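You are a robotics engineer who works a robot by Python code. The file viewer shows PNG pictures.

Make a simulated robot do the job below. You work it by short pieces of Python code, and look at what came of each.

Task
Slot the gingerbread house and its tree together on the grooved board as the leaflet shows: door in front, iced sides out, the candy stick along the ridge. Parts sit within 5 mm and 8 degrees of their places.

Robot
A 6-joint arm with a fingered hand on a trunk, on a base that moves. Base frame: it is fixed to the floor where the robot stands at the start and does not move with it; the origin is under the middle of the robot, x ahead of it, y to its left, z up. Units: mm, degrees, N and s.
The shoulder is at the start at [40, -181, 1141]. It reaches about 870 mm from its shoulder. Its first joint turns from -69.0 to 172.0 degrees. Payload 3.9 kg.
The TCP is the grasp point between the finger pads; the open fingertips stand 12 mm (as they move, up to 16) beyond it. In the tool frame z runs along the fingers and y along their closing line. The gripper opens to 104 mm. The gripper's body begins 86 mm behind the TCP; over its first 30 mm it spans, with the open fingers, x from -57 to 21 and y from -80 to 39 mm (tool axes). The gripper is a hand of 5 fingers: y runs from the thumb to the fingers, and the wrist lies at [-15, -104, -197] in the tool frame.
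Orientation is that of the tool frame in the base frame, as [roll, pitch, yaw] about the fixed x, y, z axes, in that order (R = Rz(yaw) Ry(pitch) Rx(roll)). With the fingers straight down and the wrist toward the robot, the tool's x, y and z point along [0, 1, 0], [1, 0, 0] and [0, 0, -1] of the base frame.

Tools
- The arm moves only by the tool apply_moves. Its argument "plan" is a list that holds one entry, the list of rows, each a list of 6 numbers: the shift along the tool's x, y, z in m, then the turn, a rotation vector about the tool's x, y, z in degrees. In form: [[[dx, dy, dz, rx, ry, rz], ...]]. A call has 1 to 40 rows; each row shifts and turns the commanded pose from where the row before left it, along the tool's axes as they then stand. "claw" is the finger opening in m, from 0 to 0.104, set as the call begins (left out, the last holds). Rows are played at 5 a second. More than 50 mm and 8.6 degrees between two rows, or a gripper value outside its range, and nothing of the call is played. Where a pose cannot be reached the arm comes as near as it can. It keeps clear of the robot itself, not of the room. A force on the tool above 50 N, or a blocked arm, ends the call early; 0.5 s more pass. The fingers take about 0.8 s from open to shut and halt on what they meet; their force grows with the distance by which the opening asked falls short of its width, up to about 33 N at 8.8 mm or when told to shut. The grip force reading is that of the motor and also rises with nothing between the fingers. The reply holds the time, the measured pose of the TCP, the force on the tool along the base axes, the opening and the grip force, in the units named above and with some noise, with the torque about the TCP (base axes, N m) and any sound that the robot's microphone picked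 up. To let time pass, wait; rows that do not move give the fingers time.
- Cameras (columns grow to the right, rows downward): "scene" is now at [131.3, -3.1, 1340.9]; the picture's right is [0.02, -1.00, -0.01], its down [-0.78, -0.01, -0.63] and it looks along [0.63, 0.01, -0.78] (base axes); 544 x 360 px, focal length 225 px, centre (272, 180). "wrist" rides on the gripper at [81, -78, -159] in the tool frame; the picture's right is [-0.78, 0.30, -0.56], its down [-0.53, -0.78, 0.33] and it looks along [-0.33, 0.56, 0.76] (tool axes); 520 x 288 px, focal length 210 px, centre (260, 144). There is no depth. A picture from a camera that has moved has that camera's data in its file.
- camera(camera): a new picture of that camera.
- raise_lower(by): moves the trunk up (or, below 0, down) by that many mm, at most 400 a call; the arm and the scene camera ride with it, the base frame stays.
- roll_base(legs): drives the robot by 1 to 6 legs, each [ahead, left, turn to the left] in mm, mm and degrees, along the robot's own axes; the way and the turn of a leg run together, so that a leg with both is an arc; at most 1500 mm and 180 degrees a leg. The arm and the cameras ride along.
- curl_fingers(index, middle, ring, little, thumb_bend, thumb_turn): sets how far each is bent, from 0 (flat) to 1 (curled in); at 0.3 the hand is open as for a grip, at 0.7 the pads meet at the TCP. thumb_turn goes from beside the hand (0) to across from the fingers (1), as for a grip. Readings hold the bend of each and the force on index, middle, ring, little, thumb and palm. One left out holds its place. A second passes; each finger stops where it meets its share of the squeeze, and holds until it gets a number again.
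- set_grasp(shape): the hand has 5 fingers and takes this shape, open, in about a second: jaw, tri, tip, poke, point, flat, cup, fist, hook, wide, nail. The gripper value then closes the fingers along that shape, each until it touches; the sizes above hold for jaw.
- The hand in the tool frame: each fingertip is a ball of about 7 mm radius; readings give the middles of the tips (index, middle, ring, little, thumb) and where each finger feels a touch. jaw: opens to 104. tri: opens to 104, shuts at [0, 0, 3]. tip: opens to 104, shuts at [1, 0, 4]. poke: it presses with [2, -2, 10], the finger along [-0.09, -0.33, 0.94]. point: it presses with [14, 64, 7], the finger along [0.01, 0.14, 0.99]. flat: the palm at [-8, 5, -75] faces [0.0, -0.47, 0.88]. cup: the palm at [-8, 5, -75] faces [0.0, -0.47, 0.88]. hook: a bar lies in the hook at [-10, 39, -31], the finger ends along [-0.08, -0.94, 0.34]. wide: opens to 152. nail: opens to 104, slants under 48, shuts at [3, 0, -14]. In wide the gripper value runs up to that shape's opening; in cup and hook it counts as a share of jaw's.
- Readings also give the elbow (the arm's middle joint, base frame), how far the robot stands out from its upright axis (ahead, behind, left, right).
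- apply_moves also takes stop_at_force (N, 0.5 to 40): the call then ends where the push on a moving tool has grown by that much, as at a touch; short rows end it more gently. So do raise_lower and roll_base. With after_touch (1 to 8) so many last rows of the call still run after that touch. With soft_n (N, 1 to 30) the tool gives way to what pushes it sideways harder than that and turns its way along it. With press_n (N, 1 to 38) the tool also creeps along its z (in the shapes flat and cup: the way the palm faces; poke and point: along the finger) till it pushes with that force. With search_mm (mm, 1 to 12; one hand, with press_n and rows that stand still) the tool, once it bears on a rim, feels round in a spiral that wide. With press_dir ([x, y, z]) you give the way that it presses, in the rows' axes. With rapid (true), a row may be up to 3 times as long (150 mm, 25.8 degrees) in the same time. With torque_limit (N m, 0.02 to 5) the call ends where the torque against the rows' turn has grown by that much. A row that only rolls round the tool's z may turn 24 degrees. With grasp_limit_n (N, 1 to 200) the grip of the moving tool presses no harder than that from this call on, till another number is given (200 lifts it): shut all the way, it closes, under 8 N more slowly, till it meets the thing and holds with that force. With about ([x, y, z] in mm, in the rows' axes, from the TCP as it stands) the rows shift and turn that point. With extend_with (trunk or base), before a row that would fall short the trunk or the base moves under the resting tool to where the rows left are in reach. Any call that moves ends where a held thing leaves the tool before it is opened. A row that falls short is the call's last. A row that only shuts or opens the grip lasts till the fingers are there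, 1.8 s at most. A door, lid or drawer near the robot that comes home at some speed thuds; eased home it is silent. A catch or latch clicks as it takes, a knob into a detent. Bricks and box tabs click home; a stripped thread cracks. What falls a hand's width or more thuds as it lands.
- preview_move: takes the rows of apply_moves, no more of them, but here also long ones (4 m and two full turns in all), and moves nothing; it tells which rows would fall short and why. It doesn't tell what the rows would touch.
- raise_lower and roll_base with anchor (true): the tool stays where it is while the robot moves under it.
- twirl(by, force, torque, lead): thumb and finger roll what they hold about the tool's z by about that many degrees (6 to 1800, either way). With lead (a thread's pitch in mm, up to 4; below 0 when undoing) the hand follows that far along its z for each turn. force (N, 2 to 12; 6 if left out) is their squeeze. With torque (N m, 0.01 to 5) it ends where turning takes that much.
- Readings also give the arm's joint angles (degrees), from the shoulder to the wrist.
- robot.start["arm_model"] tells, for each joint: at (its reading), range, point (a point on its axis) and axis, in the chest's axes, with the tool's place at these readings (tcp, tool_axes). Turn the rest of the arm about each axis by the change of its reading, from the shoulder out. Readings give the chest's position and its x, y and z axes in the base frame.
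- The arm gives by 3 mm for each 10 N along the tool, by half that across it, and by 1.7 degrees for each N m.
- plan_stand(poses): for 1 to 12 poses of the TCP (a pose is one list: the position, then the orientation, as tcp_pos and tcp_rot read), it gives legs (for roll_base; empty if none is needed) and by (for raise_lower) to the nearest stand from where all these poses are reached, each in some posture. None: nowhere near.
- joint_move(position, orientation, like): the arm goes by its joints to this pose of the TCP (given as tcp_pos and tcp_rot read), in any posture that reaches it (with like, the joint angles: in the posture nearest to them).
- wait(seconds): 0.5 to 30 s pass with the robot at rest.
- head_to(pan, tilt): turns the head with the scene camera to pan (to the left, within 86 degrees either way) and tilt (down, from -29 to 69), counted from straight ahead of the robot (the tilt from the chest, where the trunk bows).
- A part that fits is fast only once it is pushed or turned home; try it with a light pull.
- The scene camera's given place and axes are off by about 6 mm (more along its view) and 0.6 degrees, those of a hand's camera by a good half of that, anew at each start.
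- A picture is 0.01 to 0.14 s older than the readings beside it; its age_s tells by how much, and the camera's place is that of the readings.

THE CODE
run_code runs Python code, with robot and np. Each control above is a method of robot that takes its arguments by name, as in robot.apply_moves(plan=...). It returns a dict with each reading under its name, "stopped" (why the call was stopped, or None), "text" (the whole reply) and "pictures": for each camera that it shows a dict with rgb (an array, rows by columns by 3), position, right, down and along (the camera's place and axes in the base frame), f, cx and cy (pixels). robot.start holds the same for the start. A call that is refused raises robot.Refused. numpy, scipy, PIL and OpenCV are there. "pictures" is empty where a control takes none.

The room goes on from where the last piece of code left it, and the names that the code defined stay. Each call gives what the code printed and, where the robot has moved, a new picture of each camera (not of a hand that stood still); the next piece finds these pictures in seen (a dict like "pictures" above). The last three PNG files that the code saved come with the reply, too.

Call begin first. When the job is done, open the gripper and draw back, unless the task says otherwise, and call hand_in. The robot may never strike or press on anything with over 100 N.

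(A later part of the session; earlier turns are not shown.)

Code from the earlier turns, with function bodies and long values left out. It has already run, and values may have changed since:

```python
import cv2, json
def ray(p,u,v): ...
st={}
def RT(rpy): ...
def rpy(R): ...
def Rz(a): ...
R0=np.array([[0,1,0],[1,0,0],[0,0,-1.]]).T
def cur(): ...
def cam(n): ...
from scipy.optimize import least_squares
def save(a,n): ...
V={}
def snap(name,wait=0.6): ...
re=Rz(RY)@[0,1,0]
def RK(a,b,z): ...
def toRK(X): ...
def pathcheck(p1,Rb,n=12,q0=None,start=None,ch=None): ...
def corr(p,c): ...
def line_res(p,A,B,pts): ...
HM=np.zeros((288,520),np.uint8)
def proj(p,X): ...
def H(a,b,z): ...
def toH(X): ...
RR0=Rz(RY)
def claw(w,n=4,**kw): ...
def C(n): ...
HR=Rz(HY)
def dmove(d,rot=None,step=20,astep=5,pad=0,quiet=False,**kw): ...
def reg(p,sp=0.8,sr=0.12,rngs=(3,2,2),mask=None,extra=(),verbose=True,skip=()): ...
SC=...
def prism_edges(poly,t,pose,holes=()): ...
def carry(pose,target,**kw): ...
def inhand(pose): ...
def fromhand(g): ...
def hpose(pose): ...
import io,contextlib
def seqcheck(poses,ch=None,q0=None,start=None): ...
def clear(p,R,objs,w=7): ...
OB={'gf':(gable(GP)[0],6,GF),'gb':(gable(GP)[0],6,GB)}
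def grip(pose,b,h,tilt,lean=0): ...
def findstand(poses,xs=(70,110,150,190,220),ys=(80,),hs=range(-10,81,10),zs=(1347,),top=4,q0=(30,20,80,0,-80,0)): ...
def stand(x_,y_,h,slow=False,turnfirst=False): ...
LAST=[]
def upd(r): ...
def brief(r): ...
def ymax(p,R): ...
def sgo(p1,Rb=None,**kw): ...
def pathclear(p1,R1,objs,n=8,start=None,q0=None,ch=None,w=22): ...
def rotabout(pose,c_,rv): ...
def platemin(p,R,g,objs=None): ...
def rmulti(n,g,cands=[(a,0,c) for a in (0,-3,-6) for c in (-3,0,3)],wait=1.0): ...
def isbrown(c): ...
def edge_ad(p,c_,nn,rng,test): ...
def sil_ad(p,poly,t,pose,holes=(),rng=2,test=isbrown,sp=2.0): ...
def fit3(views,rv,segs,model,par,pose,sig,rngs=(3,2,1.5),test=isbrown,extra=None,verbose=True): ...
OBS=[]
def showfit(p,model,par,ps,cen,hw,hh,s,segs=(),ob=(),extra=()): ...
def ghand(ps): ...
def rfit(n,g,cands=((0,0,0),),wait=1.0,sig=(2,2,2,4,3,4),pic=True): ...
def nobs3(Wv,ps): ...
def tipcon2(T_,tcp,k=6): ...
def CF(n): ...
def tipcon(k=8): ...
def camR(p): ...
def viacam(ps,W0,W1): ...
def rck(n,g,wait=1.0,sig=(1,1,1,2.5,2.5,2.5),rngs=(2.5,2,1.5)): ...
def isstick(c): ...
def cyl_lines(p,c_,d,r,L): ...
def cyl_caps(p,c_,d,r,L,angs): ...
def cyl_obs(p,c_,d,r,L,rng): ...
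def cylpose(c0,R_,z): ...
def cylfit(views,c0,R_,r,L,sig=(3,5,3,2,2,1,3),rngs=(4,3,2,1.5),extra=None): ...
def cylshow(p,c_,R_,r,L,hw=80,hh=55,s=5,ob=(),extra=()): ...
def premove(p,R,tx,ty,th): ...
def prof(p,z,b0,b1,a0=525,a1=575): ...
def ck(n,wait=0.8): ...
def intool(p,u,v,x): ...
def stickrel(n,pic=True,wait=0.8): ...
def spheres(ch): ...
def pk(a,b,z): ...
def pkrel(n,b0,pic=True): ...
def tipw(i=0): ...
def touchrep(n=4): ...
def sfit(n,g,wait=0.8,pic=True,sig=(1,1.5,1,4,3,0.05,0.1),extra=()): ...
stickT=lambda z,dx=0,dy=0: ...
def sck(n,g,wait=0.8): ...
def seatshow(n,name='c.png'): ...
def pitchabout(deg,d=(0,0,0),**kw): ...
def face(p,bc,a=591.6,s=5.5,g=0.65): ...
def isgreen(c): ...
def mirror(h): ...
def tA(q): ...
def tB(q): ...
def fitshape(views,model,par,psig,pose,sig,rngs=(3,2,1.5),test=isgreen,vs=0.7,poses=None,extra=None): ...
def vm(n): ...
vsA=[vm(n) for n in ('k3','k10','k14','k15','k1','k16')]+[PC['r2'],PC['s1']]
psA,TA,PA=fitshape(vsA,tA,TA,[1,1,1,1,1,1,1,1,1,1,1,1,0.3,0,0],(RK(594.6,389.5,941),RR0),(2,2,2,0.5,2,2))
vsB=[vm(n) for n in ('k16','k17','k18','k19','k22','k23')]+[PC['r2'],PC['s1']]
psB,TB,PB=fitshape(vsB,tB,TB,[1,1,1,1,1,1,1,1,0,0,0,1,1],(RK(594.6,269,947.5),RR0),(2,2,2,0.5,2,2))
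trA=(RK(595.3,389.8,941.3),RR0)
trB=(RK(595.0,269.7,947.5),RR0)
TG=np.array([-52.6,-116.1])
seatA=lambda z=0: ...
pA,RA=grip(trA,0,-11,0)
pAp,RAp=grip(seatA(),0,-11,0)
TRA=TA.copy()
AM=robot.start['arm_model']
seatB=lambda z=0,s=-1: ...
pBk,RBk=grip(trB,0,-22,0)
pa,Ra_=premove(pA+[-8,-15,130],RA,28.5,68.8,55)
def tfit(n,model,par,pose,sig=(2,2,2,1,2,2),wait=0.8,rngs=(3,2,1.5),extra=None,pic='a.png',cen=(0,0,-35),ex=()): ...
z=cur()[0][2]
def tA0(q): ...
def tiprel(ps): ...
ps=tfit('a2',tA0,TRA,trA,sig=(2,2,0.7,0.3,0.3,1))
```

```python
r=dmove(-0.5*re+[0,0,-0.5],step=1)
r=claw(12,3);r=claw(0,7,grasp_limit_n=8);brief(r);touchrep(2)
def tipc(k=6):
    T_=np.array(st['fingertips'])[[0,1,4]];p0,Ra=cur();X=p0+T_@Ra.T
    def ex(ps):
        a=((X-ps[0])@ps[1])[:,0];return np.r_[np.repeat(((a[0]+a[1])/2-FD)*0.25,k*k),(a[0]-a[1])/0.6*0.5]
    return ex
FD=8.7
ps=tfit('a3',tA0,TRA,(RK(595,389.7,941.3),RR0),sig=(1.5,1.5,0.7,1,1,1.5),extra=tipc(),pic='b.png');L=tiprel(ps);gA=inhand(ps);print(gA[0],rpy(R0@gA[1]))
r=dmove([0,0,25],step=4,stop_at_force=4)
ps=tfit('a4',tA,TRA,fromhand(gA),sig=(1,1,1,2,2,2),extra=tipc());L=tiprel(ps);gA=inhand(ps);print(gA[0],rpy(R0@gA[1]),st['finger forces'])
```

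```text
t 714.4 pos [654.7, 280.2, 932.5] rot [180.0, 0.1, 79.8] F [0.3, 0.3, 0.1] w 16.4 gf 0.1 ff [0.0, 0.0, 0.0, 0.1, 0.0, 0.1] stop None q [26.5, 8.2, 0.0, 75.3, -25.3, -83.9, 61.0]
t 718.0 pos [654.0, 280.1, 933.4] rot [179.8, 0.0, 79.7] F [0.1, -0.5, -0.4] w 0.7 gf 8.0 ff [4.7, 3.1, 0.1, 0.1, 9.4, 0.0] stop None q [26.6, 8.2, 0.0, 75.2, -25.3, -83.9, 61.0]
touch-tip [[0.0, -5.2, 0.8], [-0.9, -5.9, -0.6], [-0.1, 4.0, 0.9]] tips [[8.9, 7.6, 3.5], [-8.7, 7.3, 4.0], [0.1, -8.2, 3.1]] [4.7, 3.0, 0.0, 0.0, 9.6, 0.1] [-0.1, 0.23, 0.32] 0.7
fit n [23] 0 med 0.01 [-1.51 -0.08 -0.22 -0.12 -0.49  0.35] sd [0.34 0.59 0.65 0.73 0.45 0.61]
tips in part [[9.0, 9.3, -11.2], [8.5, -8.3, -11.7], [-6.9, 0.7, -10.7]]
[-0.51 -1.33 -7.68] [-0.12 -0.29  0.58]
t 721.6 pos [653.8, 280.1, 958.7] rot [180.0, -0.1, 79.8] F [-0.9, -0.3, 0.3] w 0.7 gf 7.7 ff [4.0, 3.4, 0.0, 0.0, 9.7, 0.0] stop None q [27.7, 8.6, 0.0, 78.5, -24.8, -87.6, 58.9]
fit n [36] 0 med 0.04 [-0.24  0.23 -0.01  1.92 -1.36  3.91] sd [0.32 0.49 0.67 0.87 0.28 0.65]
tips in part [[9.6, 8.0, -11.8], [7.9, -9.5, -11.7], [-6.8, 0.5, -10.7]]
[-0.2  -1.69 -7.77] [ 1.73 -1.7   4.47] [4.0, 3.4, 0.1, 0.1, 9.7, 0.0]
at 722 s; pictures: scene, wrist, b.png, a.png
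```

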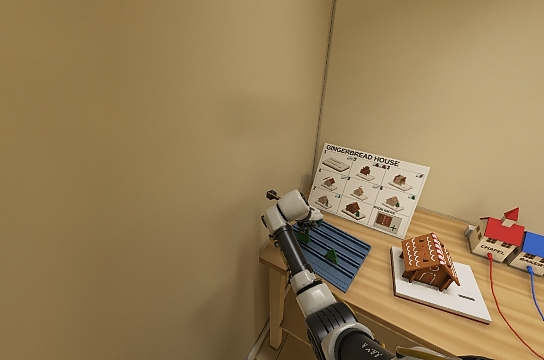

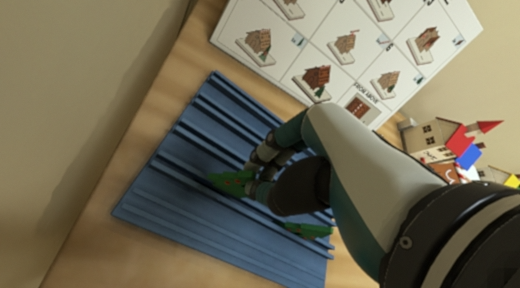

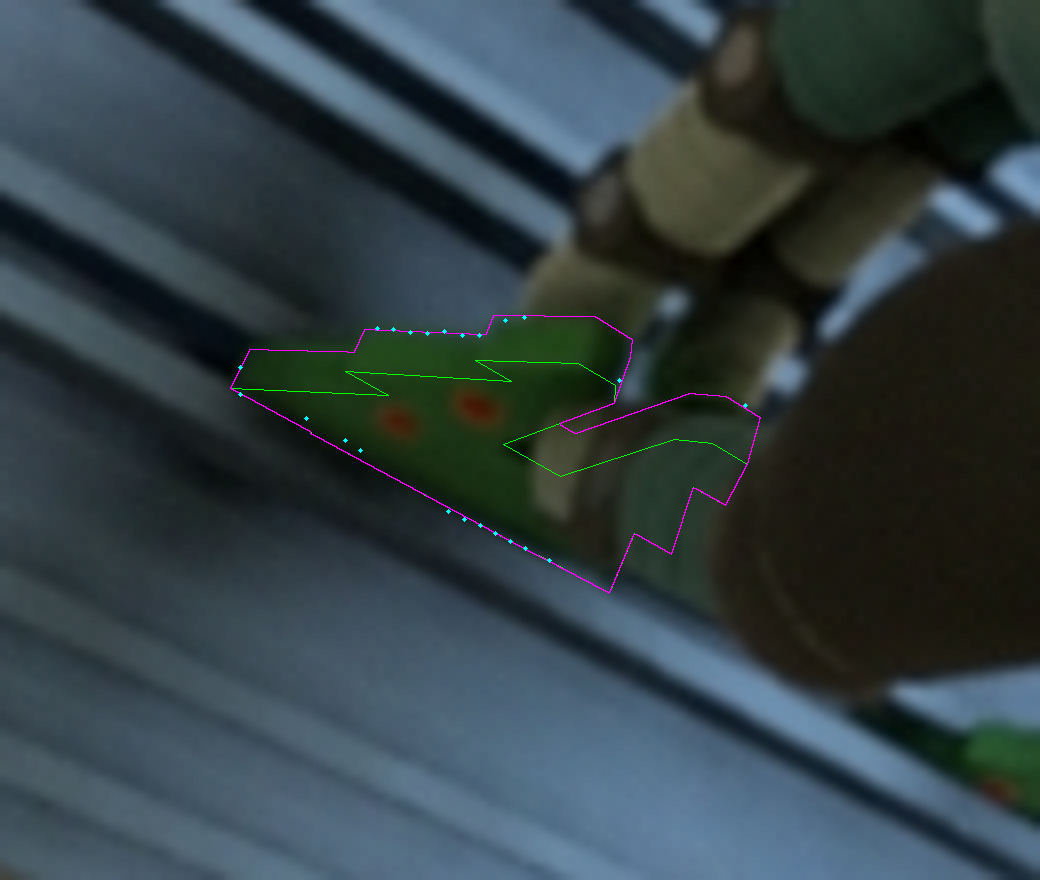

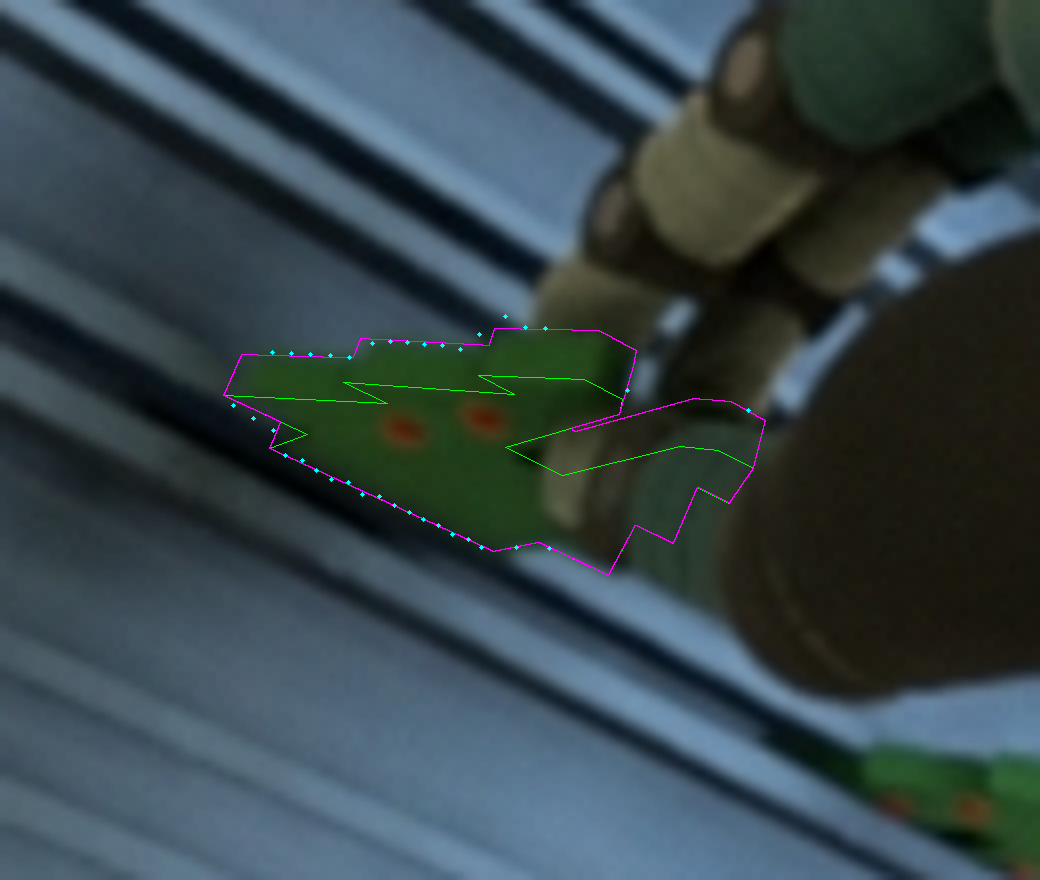

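```python
p0,Ra=cur();p1=p0+[0,-20,60]
bx,by,bh=st['robot x, y, heading']
pa,Ra_=premove(pAp+[0,0,160],RAp,bx,by,15);print(pa,rpy(Ra_),ymax(pa,Ra_))
pa2,Ra2=premove(pAp+[-30,0,160],RAp,bx,by,15);print(pa2,ymax(pa2,Ra2))
seqcheck([(p1,Ra),(pa2,Ra2)])
```

```text
[ 756.02  267.64 1095.63] [180.     0.   139.92] 311.3240693633322
[ 732.98  248.44 1095.63] 292.1207783787835
   [ 653.9  260.  1018.6] 18.2 [ 28.99  12.08  87.3  -21.18 -96.79  54.42]
   [ 732.98  248.44 1095.63] 19.4 [ 35.75  37.6   85.65  34.95 -85.26   1.33]
at 722 s; pictures: none, as the robot has not moved
```

```python
r=sgo(p1,Ra,step=10)
r=sgo(pa2+[0,0,8],Ra2,step=10,astep=3.5)
ps=tfit('a5',tA,TRA,fromhand(gA),sig=(1,1,1,2,2,2),extra=tipc(),pic='b.png');L=tiprel(ps);gA=inhand(ps);print(gA[0],rpy(R0@gA[1]),st['finger forces'],'bottom z',(ps[0]+ps[1]@[0,0,-72.7])[2])
```

```text
t 724.6 pos [654.3, 259.1, 1018.8] rot [180.0, -0.1, 79.8] F [0.2, 0.0, -0.1] w 0.7 gf 7.6 ff [3.9, 3.4, 0.0, 0.1, 9.9, 0.0] stop None q [28.7, 11.5, 0.0, 88.3, -22.1, -97.5, 54.1]
t 729.4 pos [734.1, 249.3, 1103.0] rot [-179.9, 0.3, 139.7] F [0.0, -0.2, 0.2] w 1.4 gf 8.1 ff [2.8, 4.3, 0.0, 0.0, 11.3, 0.1] stop None q [36.3, 37.3, 0.0, 87.5, 34.0, -87.4, 2.3]
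fit n [40] 0 med 0.05 [-0.32 -1.9  -3.01 -1.75  0.73 -2.26] sd [0.32 0.68 0.86 0.86 0.28 0.61]
tips in part [[7.7, 11.4, -7.2], [6.0, -6.4, -6.4], [-8.4, 3.2, -6.6]]
[-2.81  0.22 -3.6 ] [-0.06 -0.94  2.23] [2.8, 4.3, 0.0, 0.0, 11.3, 0.0] bottom z 1035.0165037854981
at 730 s; pictures: scene, wrist, b.png
```

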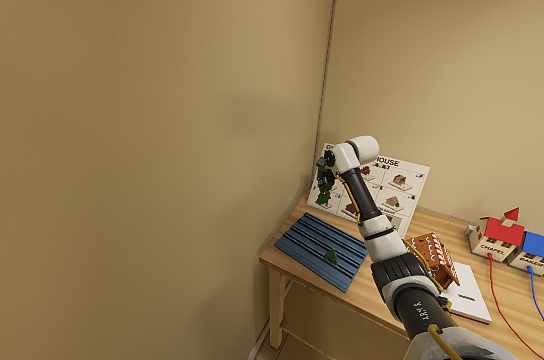

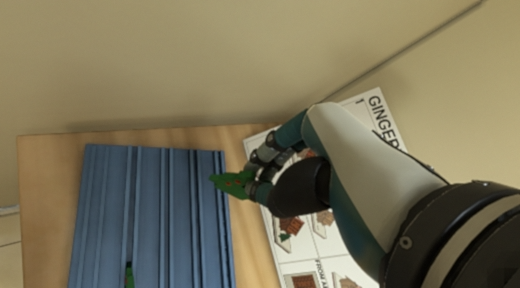

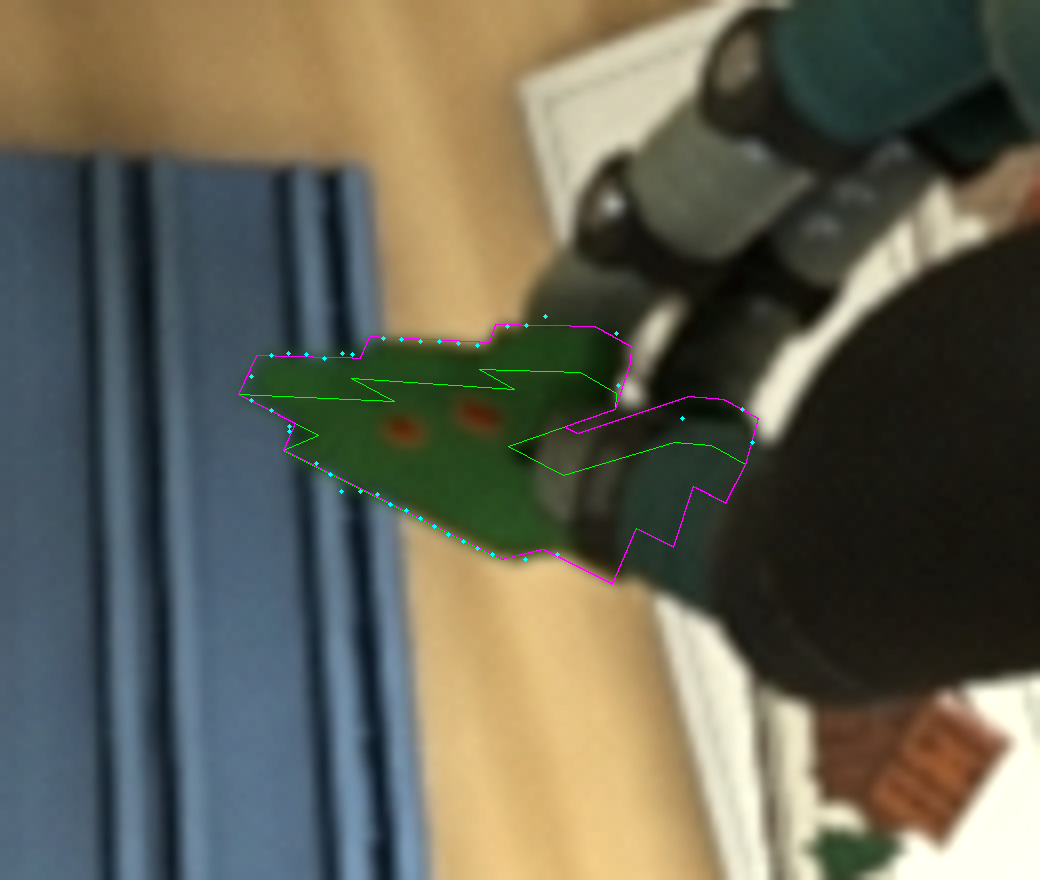

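```python
r=stand(bx,by,15,slow=True,turnfirst=True)
print(toH(cur()[0]))
def redpts(p,guess,rad=3.5):
    a=p['rgb'].astype(float);f=np.clip(a[...,0]-a[...,1]*0.9,0,None);out=[]
    for u in guess:
        u=np.array(u,float);ok=True
        for it in range(4):
            i0,j0=int(u[1]),int(u[0]);R_=int(rad)+2
            if not(R_<i0<f.shape[0]-R_-1 and R_<j0<f.shape[1]-R_-1):ok=False;break
            yy,xx=np.mgrid[i0-R_:i0+R_+1,j0-R_:j0+R_+1];w=f[yy,xx]*(np.hypot(xx+.5-u[0],yy+.5-u[1])<rad)
            if w.max()<12:ok=False;break
            w=np.clip(w-0.3*w.max(),0,None);u=np.array([(w*(xx+.5)).sum(),(w*(yy+.5)).sum()])/w.sum()
        out.append(u if ok else None)
    return out
def tribaub(views,poses,B0):
    out=[]
    for B in B0:
        A=np.zeros((3,3));b=np.zeros(3);n=0
        for p,ps in zip(views,poses):
            u=redpts(p,[proj(p,ps[0]+ps[1]@B)])[0]
            if u is None:continue
            o,d=ray(p,*u);o=(o-ps[0])@ps[1];d=d@ps[1];M=np.eye(3)-np.outer(d,d);A+=M;b+=M@o;n+=1
        out.append(np.linalg.solve(A,b));print(n,out[-1])
    return np.array(out)
BA=tribaub(vsA[:6],PA[:6],np.array([[-4,12.5,-22.8],[-4,-12.5,-22.8],[-4,15,-39.8],[-4,-15,-39.8]]))
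BB=tribaub(vsB[:6],PB[:6],np.array([[-4,12.5,-43.5],[-4,-12.5,-43.5],[-4,15,-60.5],[-4,-15,-60.5]]))
```

```text
t 736.2 pos [683.6, -248.0, 1104.3] rot [-179.9, 0.3, 99.5] F [0.9, -0.5, -0.5] w 0.4 gf 8.1 ff [3.8, 3.3, 0.0, 0.1, 12.2, 0.1] stop None q [36.2, 37.5, 0.0, 87.6, 34.2, -87.3, 2.4]
[25.9, 67.4, 14.6]
[ -83.19 -114.54  222.07]
6 [ -3.64  12.43 -22.  ]
6 [ -3.69 -12.74 -21.75]
6 [ -3.59  14.83 -39.11]
6 [ -3.61 -15.15 -38.91]
6 [ -4.31  12.36 -42.11]
6 [ -5.07 -13.04 -40.8 ]
6 [ -0.22  15.69 -64.11]
6 [  1.87 -14.86 -66.53]
at 736 s; pictures: scene, wrist
```

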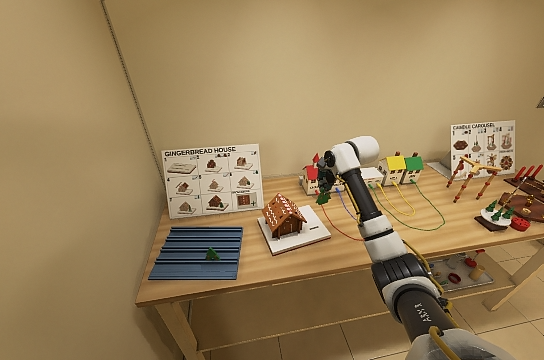

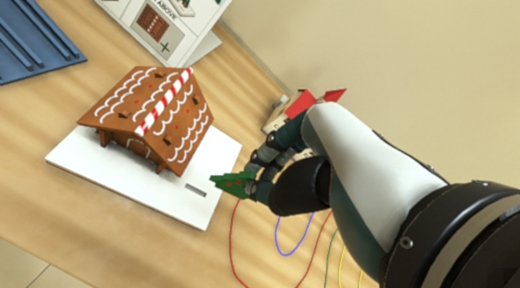

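```python
BA=np.array([[-3.65,12.55,-21.9],[-3.65,-12.55,-21.9],[-3.6,15,-39.0],[-3.6,-15,-39.0]])
BB=BA+[0,0,-21.2]
r=upd(robot.head_to(pan=-35,tilt=38))
pathclear(pAp+[0,0,38],RAp,OB,w=2)
r=sgo(pAp+[0,0,70],RAp,step=10,astep=2)
r=sgo(pAp+[0,0,38],RAp,step=6,astep=2,stop_at_force=2.5)
def regW(n):
    Wm=dict(C(n));Wm['position']=(np.array(Wm['position'])+CF(n)['position'])/2
    return reg(Wm,mask=HM|greenmask(Wm))
def greenmask(p):
    a=p['rgb'].astype(float);m=((a[...,1]>1.15*a[...,0])&(a[...,1]>1.2*a[...,2])).astype(np.uint8);return cv2.dilate(m,np.ones((7,7),np.uint8))
snap('a6',0.8);Wc=regW('a6');Sx=cam('scene');V['a6s']=Sx;Sc=reg(corr(Sx,SC),sp=1.5,sr=0.15,rngs=(1.5,1.5),mask=greenmask(Sx))
gA=(np.array([-0.2,-1.3,-7.7]),R0.T@RT([0,-0.8,1.5]))
ps=viacam(fromhand(gA),CF('a6'),Wc);print(hpose(ps))
gro=[(H(TG[0]+a0,TG[1]+b0,0),H(TG[0]+a1,TG[1]+b1,0)) for (a0,b0),(a1,b1) in zip([(4.3,21),(4.3,-21),(-4.3,-21),(-4.3,21)],[(4.3,-21),(-4.3,-21),(-4.3,21),(4.3,21)])]
save(showfit(Wc,tA,TRA,ps,(0,0,-45),60,45,9,(),(),gro),'a.png');save(showfit(Sc,tA,TRA,ps,(0,0,-45),25,25,20,(),(),gro),'b.png')
```

```text
arm (181, 'stick', 'drum', np.float64(1.0)) hand (37.5, 'rr', 'index', np.float64(1.0)) q [ 35.  30.  67.  29. -67.  -8.]
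t 740.1 pos [715.6, -244.1, 1004.8] rot [-179.7, 0.2, 100.2] F [0.1, -0.4, -0.6] w 0.4 gf 7.8 ff [3.7, 3.0, 0.0, 0.0, 12.3, 0.0] stop None q [36.0, 30.8, 0.0, 71.2, 29.3, -72.6, -5.7]
t 742.4 pos [713.3, -245.7, 974.8] rot [179.6, -0.3, 100.2] F [-0.1, 0.3, -1.2] w 1.3 gf 7.3 ff [3.5, 3.2, 0.0, 0.1, 12.8, 0.1] stop None q [34.1, 30.2, 0.0, 68.6, 29.8, -68.0, -6.8]
reg 65 0.12 [ 0.88 -0.36  0.11 -0.02 -0.03  0.13]
reg 12 0.06 [ 0.03  0.08  0.    0.01 -0.    0.01]
(array([ -54.  , -116.41,  100.47]), array([ 0.18, -1.13,  1.65]))
at 743 s; pictures: scene, wrist, a.png, b.png
```

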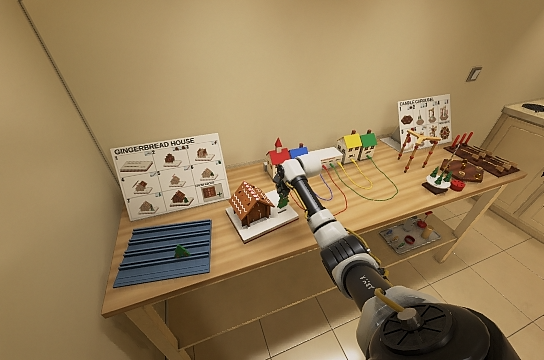

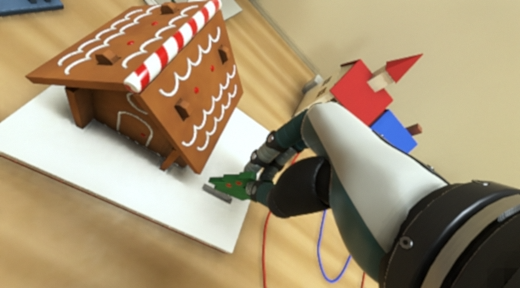

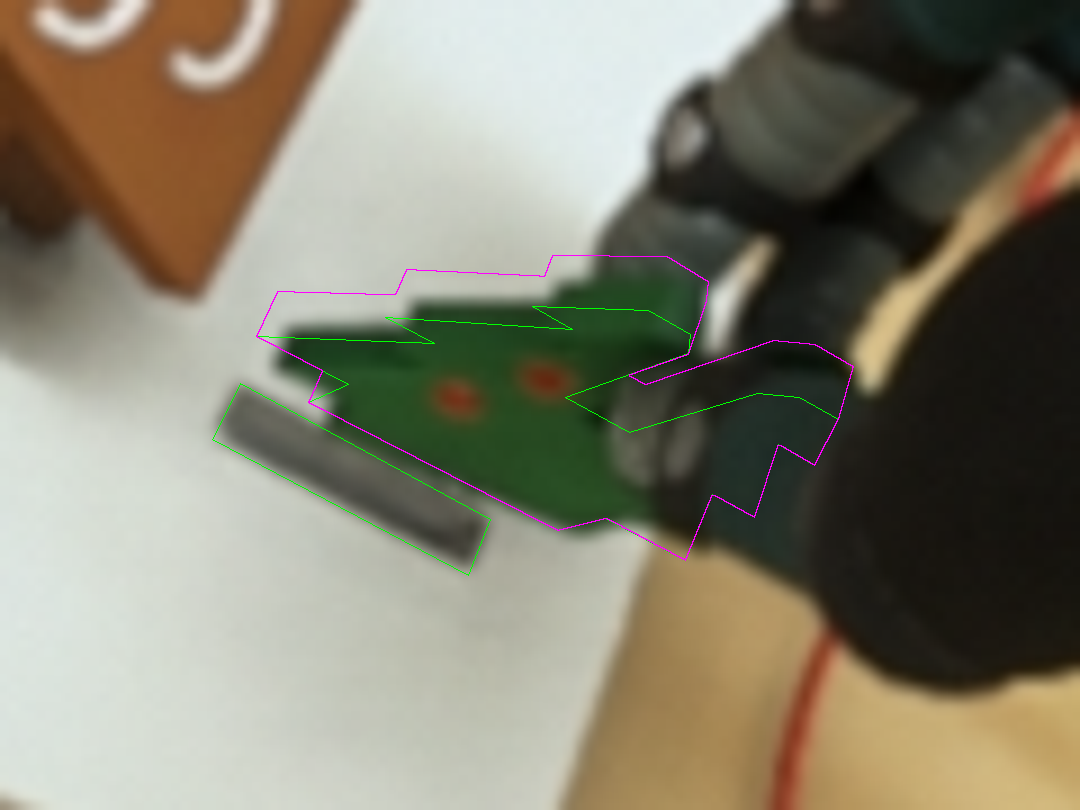

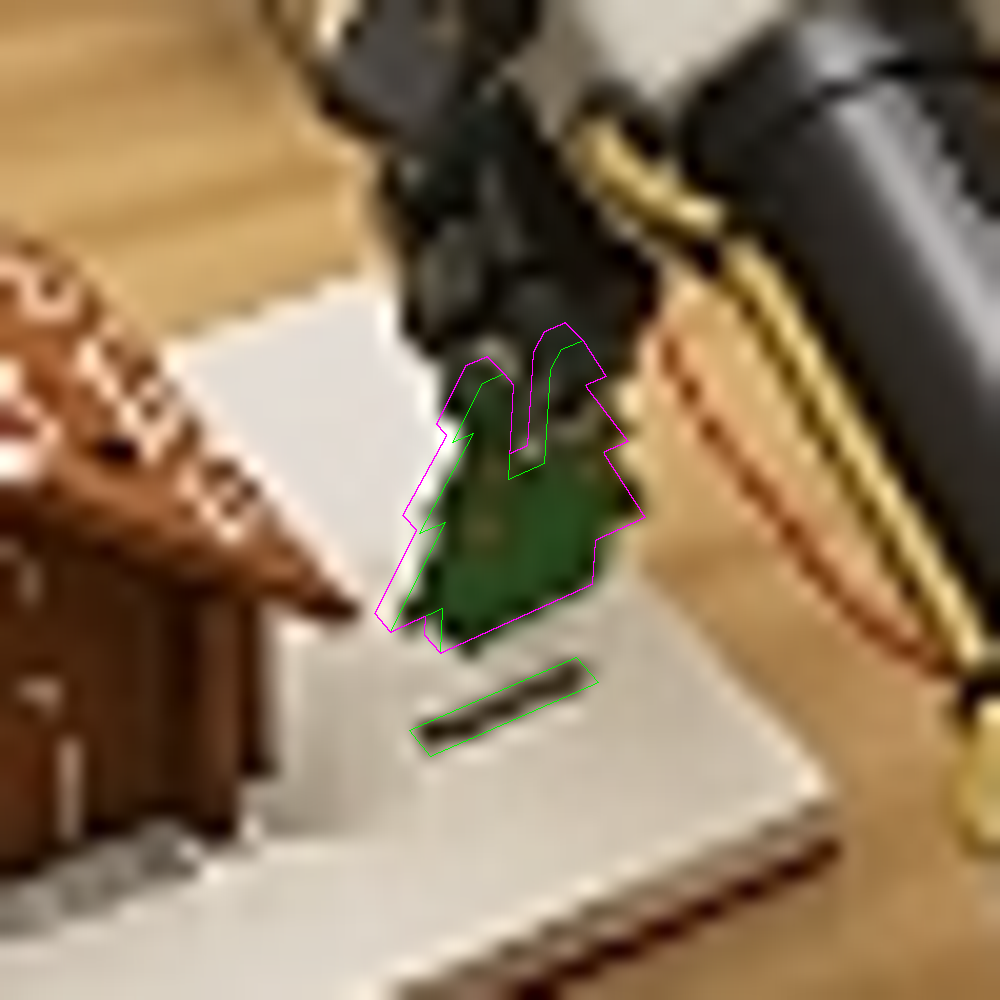

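```python
def fit4(views,model,par,pose,c_,baub,sig=(0.6,0.6,0.8,6,6,6),rngs=(4,3,2,1.5),bw=2.0,verbose=True,pose0=None):
    poly,t,holes=model(par);z=np.zeros(6);sg=np.array(sig,float);c_=np.array(c_,float)
    def P(z):
        ps=rotabout(pose,c_,z[3:]);return ps[0]+pose[1]@z[:3],ps[1]
    if pose0 is not None:z[3:]=pose0
    for rg in rngs:
        ps=P(z);ob=[sil_ad(p,poly,t,ps,holes,rng=rg if p['rgb'].shape[1]==520 else min(rg,2),test=isgreen,sp=1.5) for p in views]
        p=views[0];sd=-1 if (p['position']-ps[0])@ps[1][:,0]<0 else 1
        Bs=[B*[-sd,1,1] for B in baub];us=redpts(p,[proj(p,ps[0]+ps[1]@B) for B in Bs],rad=4 if rg>2 else 3.2);bo=[(B,u) for B,u in zip(Bs,us) if u is not None]
        def f(z):
            ps=P(z);E=prism_edges(poly,t,ps,holes)
            return np.concatenate([line_res(p,*E[k],pts) for p,o in zip(views,ob) for k,pts in o]+[np.repeat(proj(views[0],ps[0]+ps[1]@B)-u,3) for B,u in bo]+[np.repeat(z/sg*0.5/4,16)])
        s=least_squares(f,z,loss='cauchy',f_scale=0.6);z=s.x
    if verbose:print('fit n',[sum(len(x[1]) for x in o) for o in ob],len(bo),'med',round(np.median(np.abs(s.fun[:-96])),2),z,'sd',np.sqrt(np.diag(np.linalg.inv(s.jac.T@s.jac)))*0.5)
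    OBS[:]=ob;return P(z)
def handmask(p,w=2):
    m=np.zeros(p['rgb'].shape[:2],np.uint8);return m
Wc['mask']=np.zeros((288,520),np.uint8);cv2.fillPoly(Wc['mask'],[np.array([[243,183],[252,180],[262,184],[275,175],[275,215],[250,203],[243,195]])],1)
gA0=(np.array([-0.1,-1.0,-7.6]),R0.T)
p00=viacam(fromhand(gA0),CF('a6'),Wc)
for vs in ([Wc],[Wc,Sc]):
  for r0 in ((0,0,0),(0,3,3),(-3,0,6)):
    ps=fit4(vs,tA,TRA,p00,(0,0,-11),BA[[0,2]],pose0=r0);print('   ',hpose(ps),'tab',toH(ps[0]+ps[1]@[0,0,-72.5]))
save(showfit(Wc,tA,TRA,ps,(0,0,-45),45,35,12,(),OBS[0],gro),'a.png');save(showfit(Sc,tA,TRA,ps,(0,0,-45),25,25,20,(),OBS[1],gro),'b.png')
```

```text
fit n [55] 2 med 0.12 [-0.81 -1.48 -0.05 -2.33 -0.81  5.29] sd [0.35 0.33 0.66 0.55 0.26 0.51]
    (array([ -54.68, -117.35,  100.31]), array([-2.21, -1.03,  5.45])) tab [ -53.12 -120.01   27.87]
fit n [55] 2 med 0.12 [-0.81 -1.48 -0.05 -2.33 -0.81  5.28] sd [0.35 0.33 0.66 0.55 0.26 0.52]
    (array([ -54.69, -117.35,  100.3 ]), array([-2.21, -1.04,  5.44])) tab [ -53.12 -120.     27.87]
fit n [55] 2 med 0.12 [-0.81 -1.48 -0.05 -2.33 -0.81  5.28] sd [0.35 0.33 0.66 0.55 0.26 0.52]
    (array([ -54.69, -117.35,  100.3 ]), array([-2.21, -1.04,  5.44])) tab [ -53.12 -120.01   27.87]
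fit n [55, 8] 2 med 0.14 [-0.77 -1.52 -0.14 -2.34 -0.79  5.27] sd [0.35 0.33 0.65 0.53 0.26 0.51]
    (array([ -54.64, -117.38,  100.21]), array([-2.21, -1.02,  5.43])) tab [ -53.09 -120.05   27.78]
fit n [55, 8] 2 med 0.14 [-0.77 -1.51 -0.14 -2.34 -0.79  5.27] sd [0.35 0.33 0.65 0.53 0.26 0.51]
    (array([ -54.64, -117.38,  100.21]), array([-2.21, -1.02,  5.43])) tab [ -53.09 -120.05   27.78]
fit n [55, 8] 2 med 0.14 [-0.77 -1.52 -0.14 -2.34 -0.79  5.27] sd [0.35 0.33 0.65 0.53 0.26 0.51]
    (array([ -54.64, -117.38,  100.21]), array([-2.21, -1.02,  5.43])) tab [ -53.09 -120.05   27.78]
at 743 s; pictures: a.png, b.png
```

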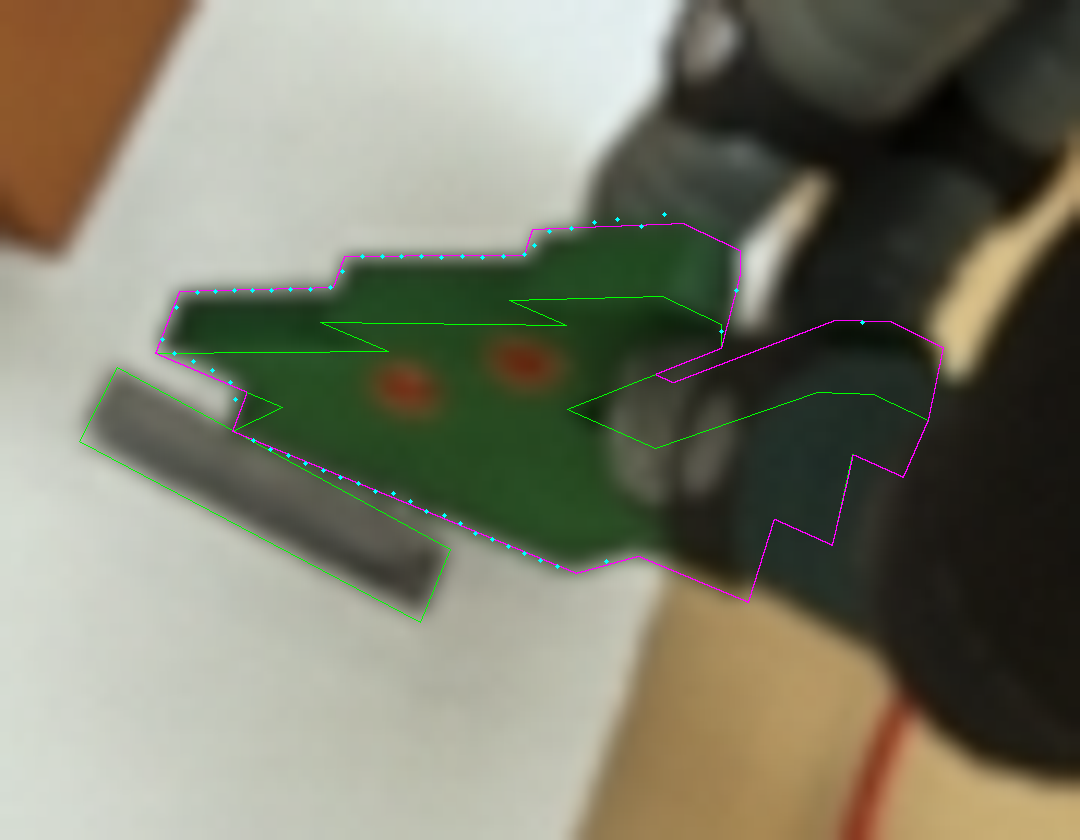

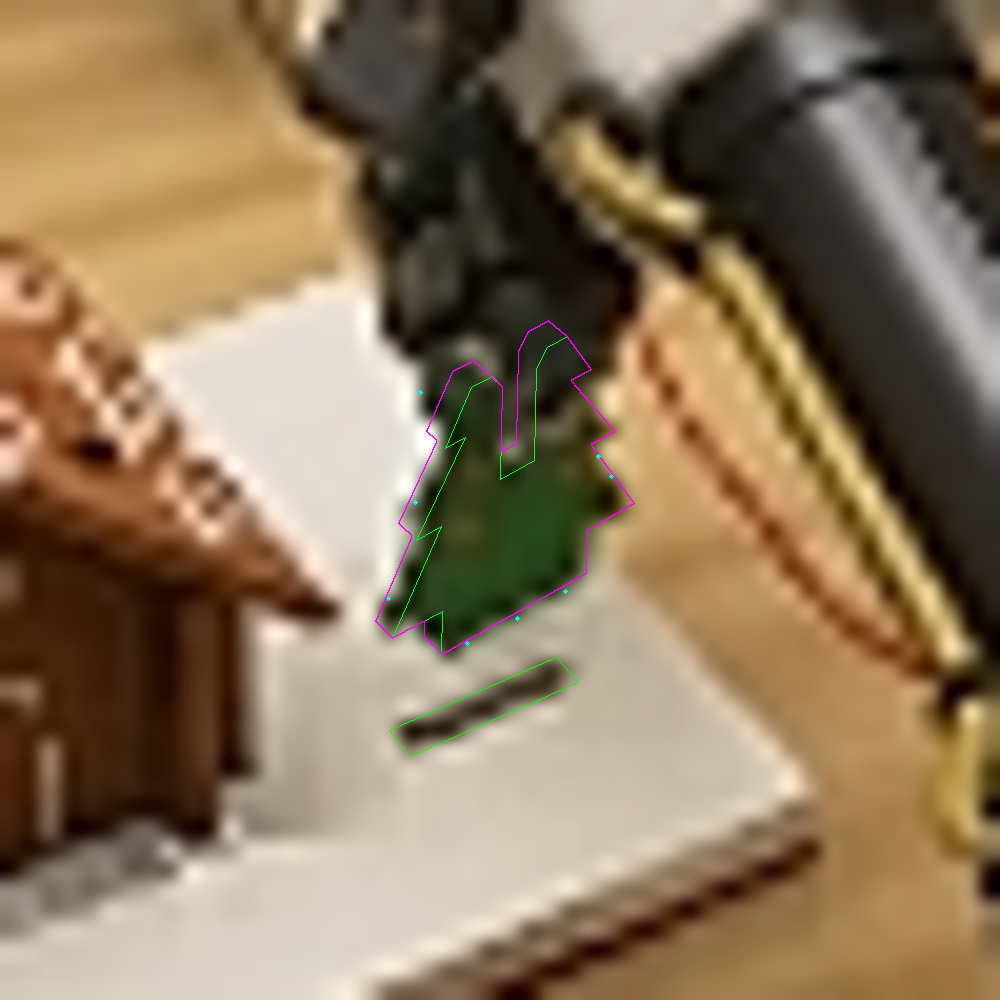

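```python
HMK=Wc['mask'].copy()
def ack(n,g,wait=0.8,model=tA,par=None,c_=(0,0,-11),baub=None,hb=72.3,ex=None,scene=True,mask=None):
    par=TRA if par is None else par;baub=BA[[0,2]] if baub is None else baub
    snap(n,wait);Wc=regW(n);Wc['mask']=HMK if mask is None else mask;Sx=cam('scene');V[n+'s']=Sx
    with contextlib.redirect_stdout(io.StringIO()):Sc=reg(corr(Sx,SC),sp=1.5,sr=0.15,rngs=(1.5,1.5),mask=greenmask(Sx))
    ps=fit4([Wc],model,par,viacam(fromhand(g),CF(n),Wc),c_,baub,sig=(0.6,0.6,0.8,3,3,3),rngs=(3,2,1.5));ob=OBS[0]
    g=inhand(viacam(ps,Wc,CF(n)));print('   ',hpose(ps),'bottom',toH(ps[0]+ps[1]@[0,0,-hb]),'in hand',g[0],rpy(R0@g[1]),st['finger forces'],st['mean force'])
    ex=gro if ex is None else ex
    save(showfit(Wc,model,par,ps,(0,0,-45),45,35,12,(),ob,ex),'a.png');save(showfit(Sc,model,par,ps,(0,0,-45),25,25,18,(),(),ex),'b.png')
    LAST[:]=[Wc,Sc];return ps,g
gA=inhand(viacam(ps,Wc,CF('a6')))
r=carry(ps,seatA(18),step=3,astep=1.5,stop_at_force=2)
ps,gA=ack('a7',gA)
```

```text
t 745.4 pos [715.2, -243.2, 953.9] rot [-179.1, -2.3, 94.8] F [-0.2, -0.4, -0.2] w 0.1 gf 8.1 ff [3.9, 2.7, 0.0, 0.0, 12.7, 0.0] stop None q [34.8, 28.4, 0.0, 64.3, 26.8, -65.4, -2.1]
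reg 44 0.06 [ 0.41  0.8   0.19  0.03 -0.03  0.21]
fit n [59] 2 med 0.13 [-0.34  0.02 -0.52  1.23  1.92  1.83] sd [0.29 0.29 0.66 0.56 0.22 0.49]
    (array([ -52.28, -116.26,   77.13]), array([1.25, 1.78, 1.98])) bottom [ -54.58 -114.76    4.88] in hand [-1.4  -1.89 -6.93] [-1.13  1.3   7.06] [4.0, 2.6, 0.0, 0.0, 12.7, 0.0] [0.18, 0.04, 0.1]
at 746 s; pictures: scene, wrist, a.png, b.png
```

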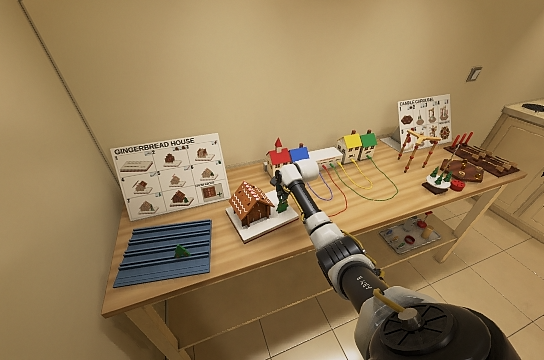

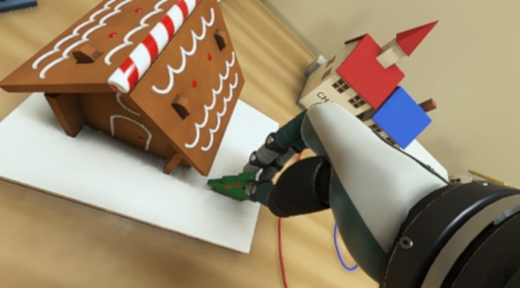

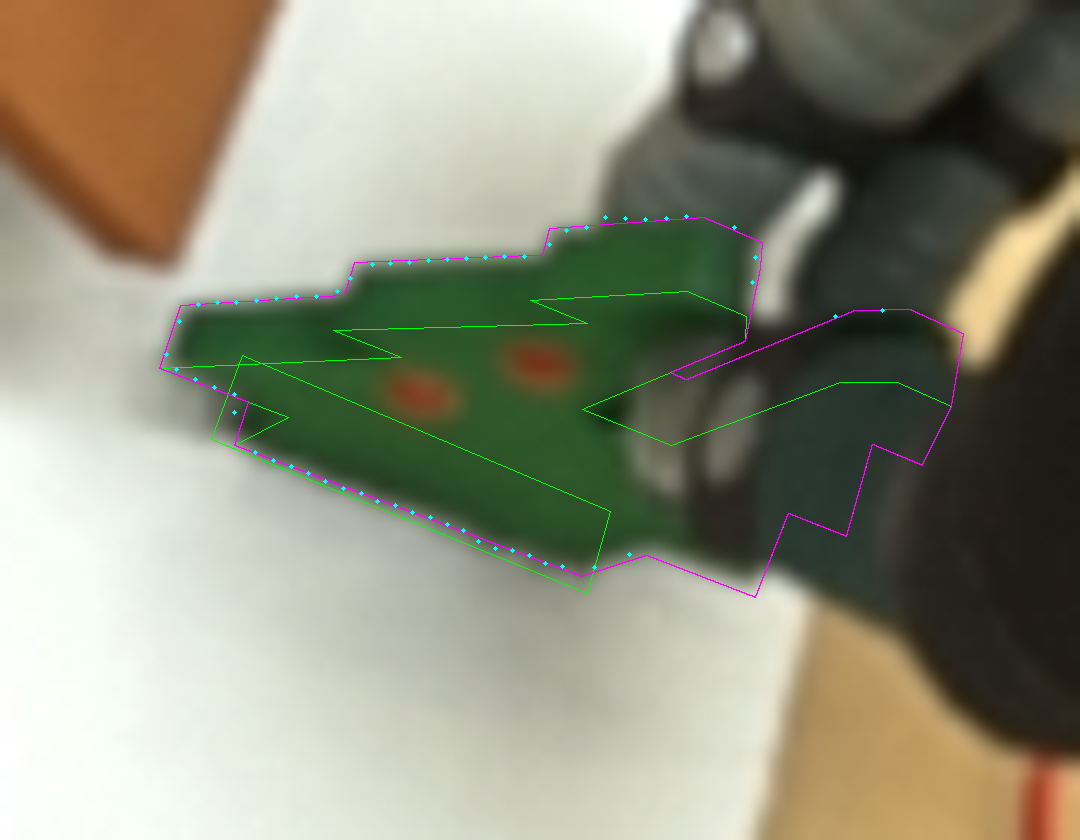

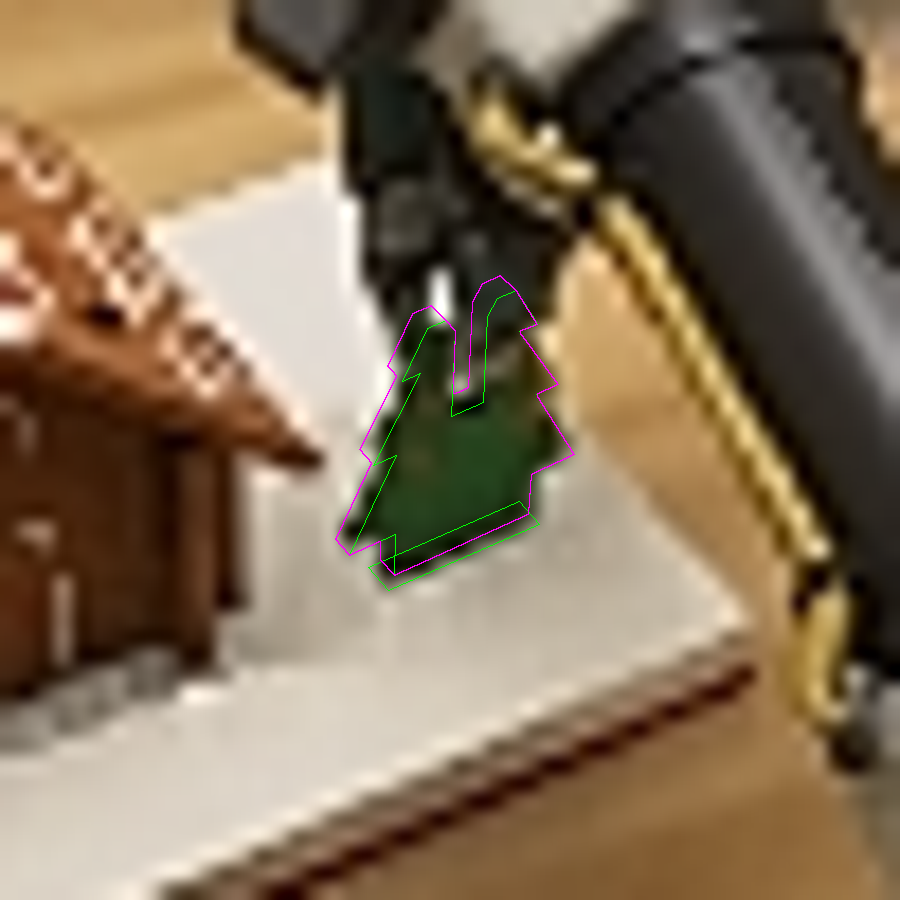

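```python
r=carry(ps,seatA(15.5),step=1,astep=0.7,stop_at_force=2)
ps,gA=ack('a8',gA)
```

```text
t 747.9 pos [715.1, -242.8, 952.0] rot [179.0, -1.5, 93.0] F [0.7, -0.1, -1.3] w 0.1 gf 8.0 ff [3.6, 3.5, 0.1, 0.1, 13.2, 0.0] stop None q [32.6, 28.1, 0.0, 66.9, 24.6, -63.6, 1.1]
reg 41 0.07 [ 0.66  0.38 -0.13  0.06  0.01  0.35]
fit n [56] 2 med 0.35 [ 0.16  0.13 -0.26  2.13  1.53 -4.2 ] sd [0.33 0.31 0.65 0.6  0.33 0.78]
    (array([ -51.75, -115.99,   76.71]), array([ 2.29,  1.73, -4.  ])) bottom [ -53.72 -112.96    4.5 ] in hand [-1.64 -1.42 -6.65] [0.86 2.82 2.85] [3.6, 3.6, 0.0, 0.0, 13.2, 0.0] [-0.19, 0.07, -0.22]
at 749 s; pictures: scene, wrist, a.png, b.png
```

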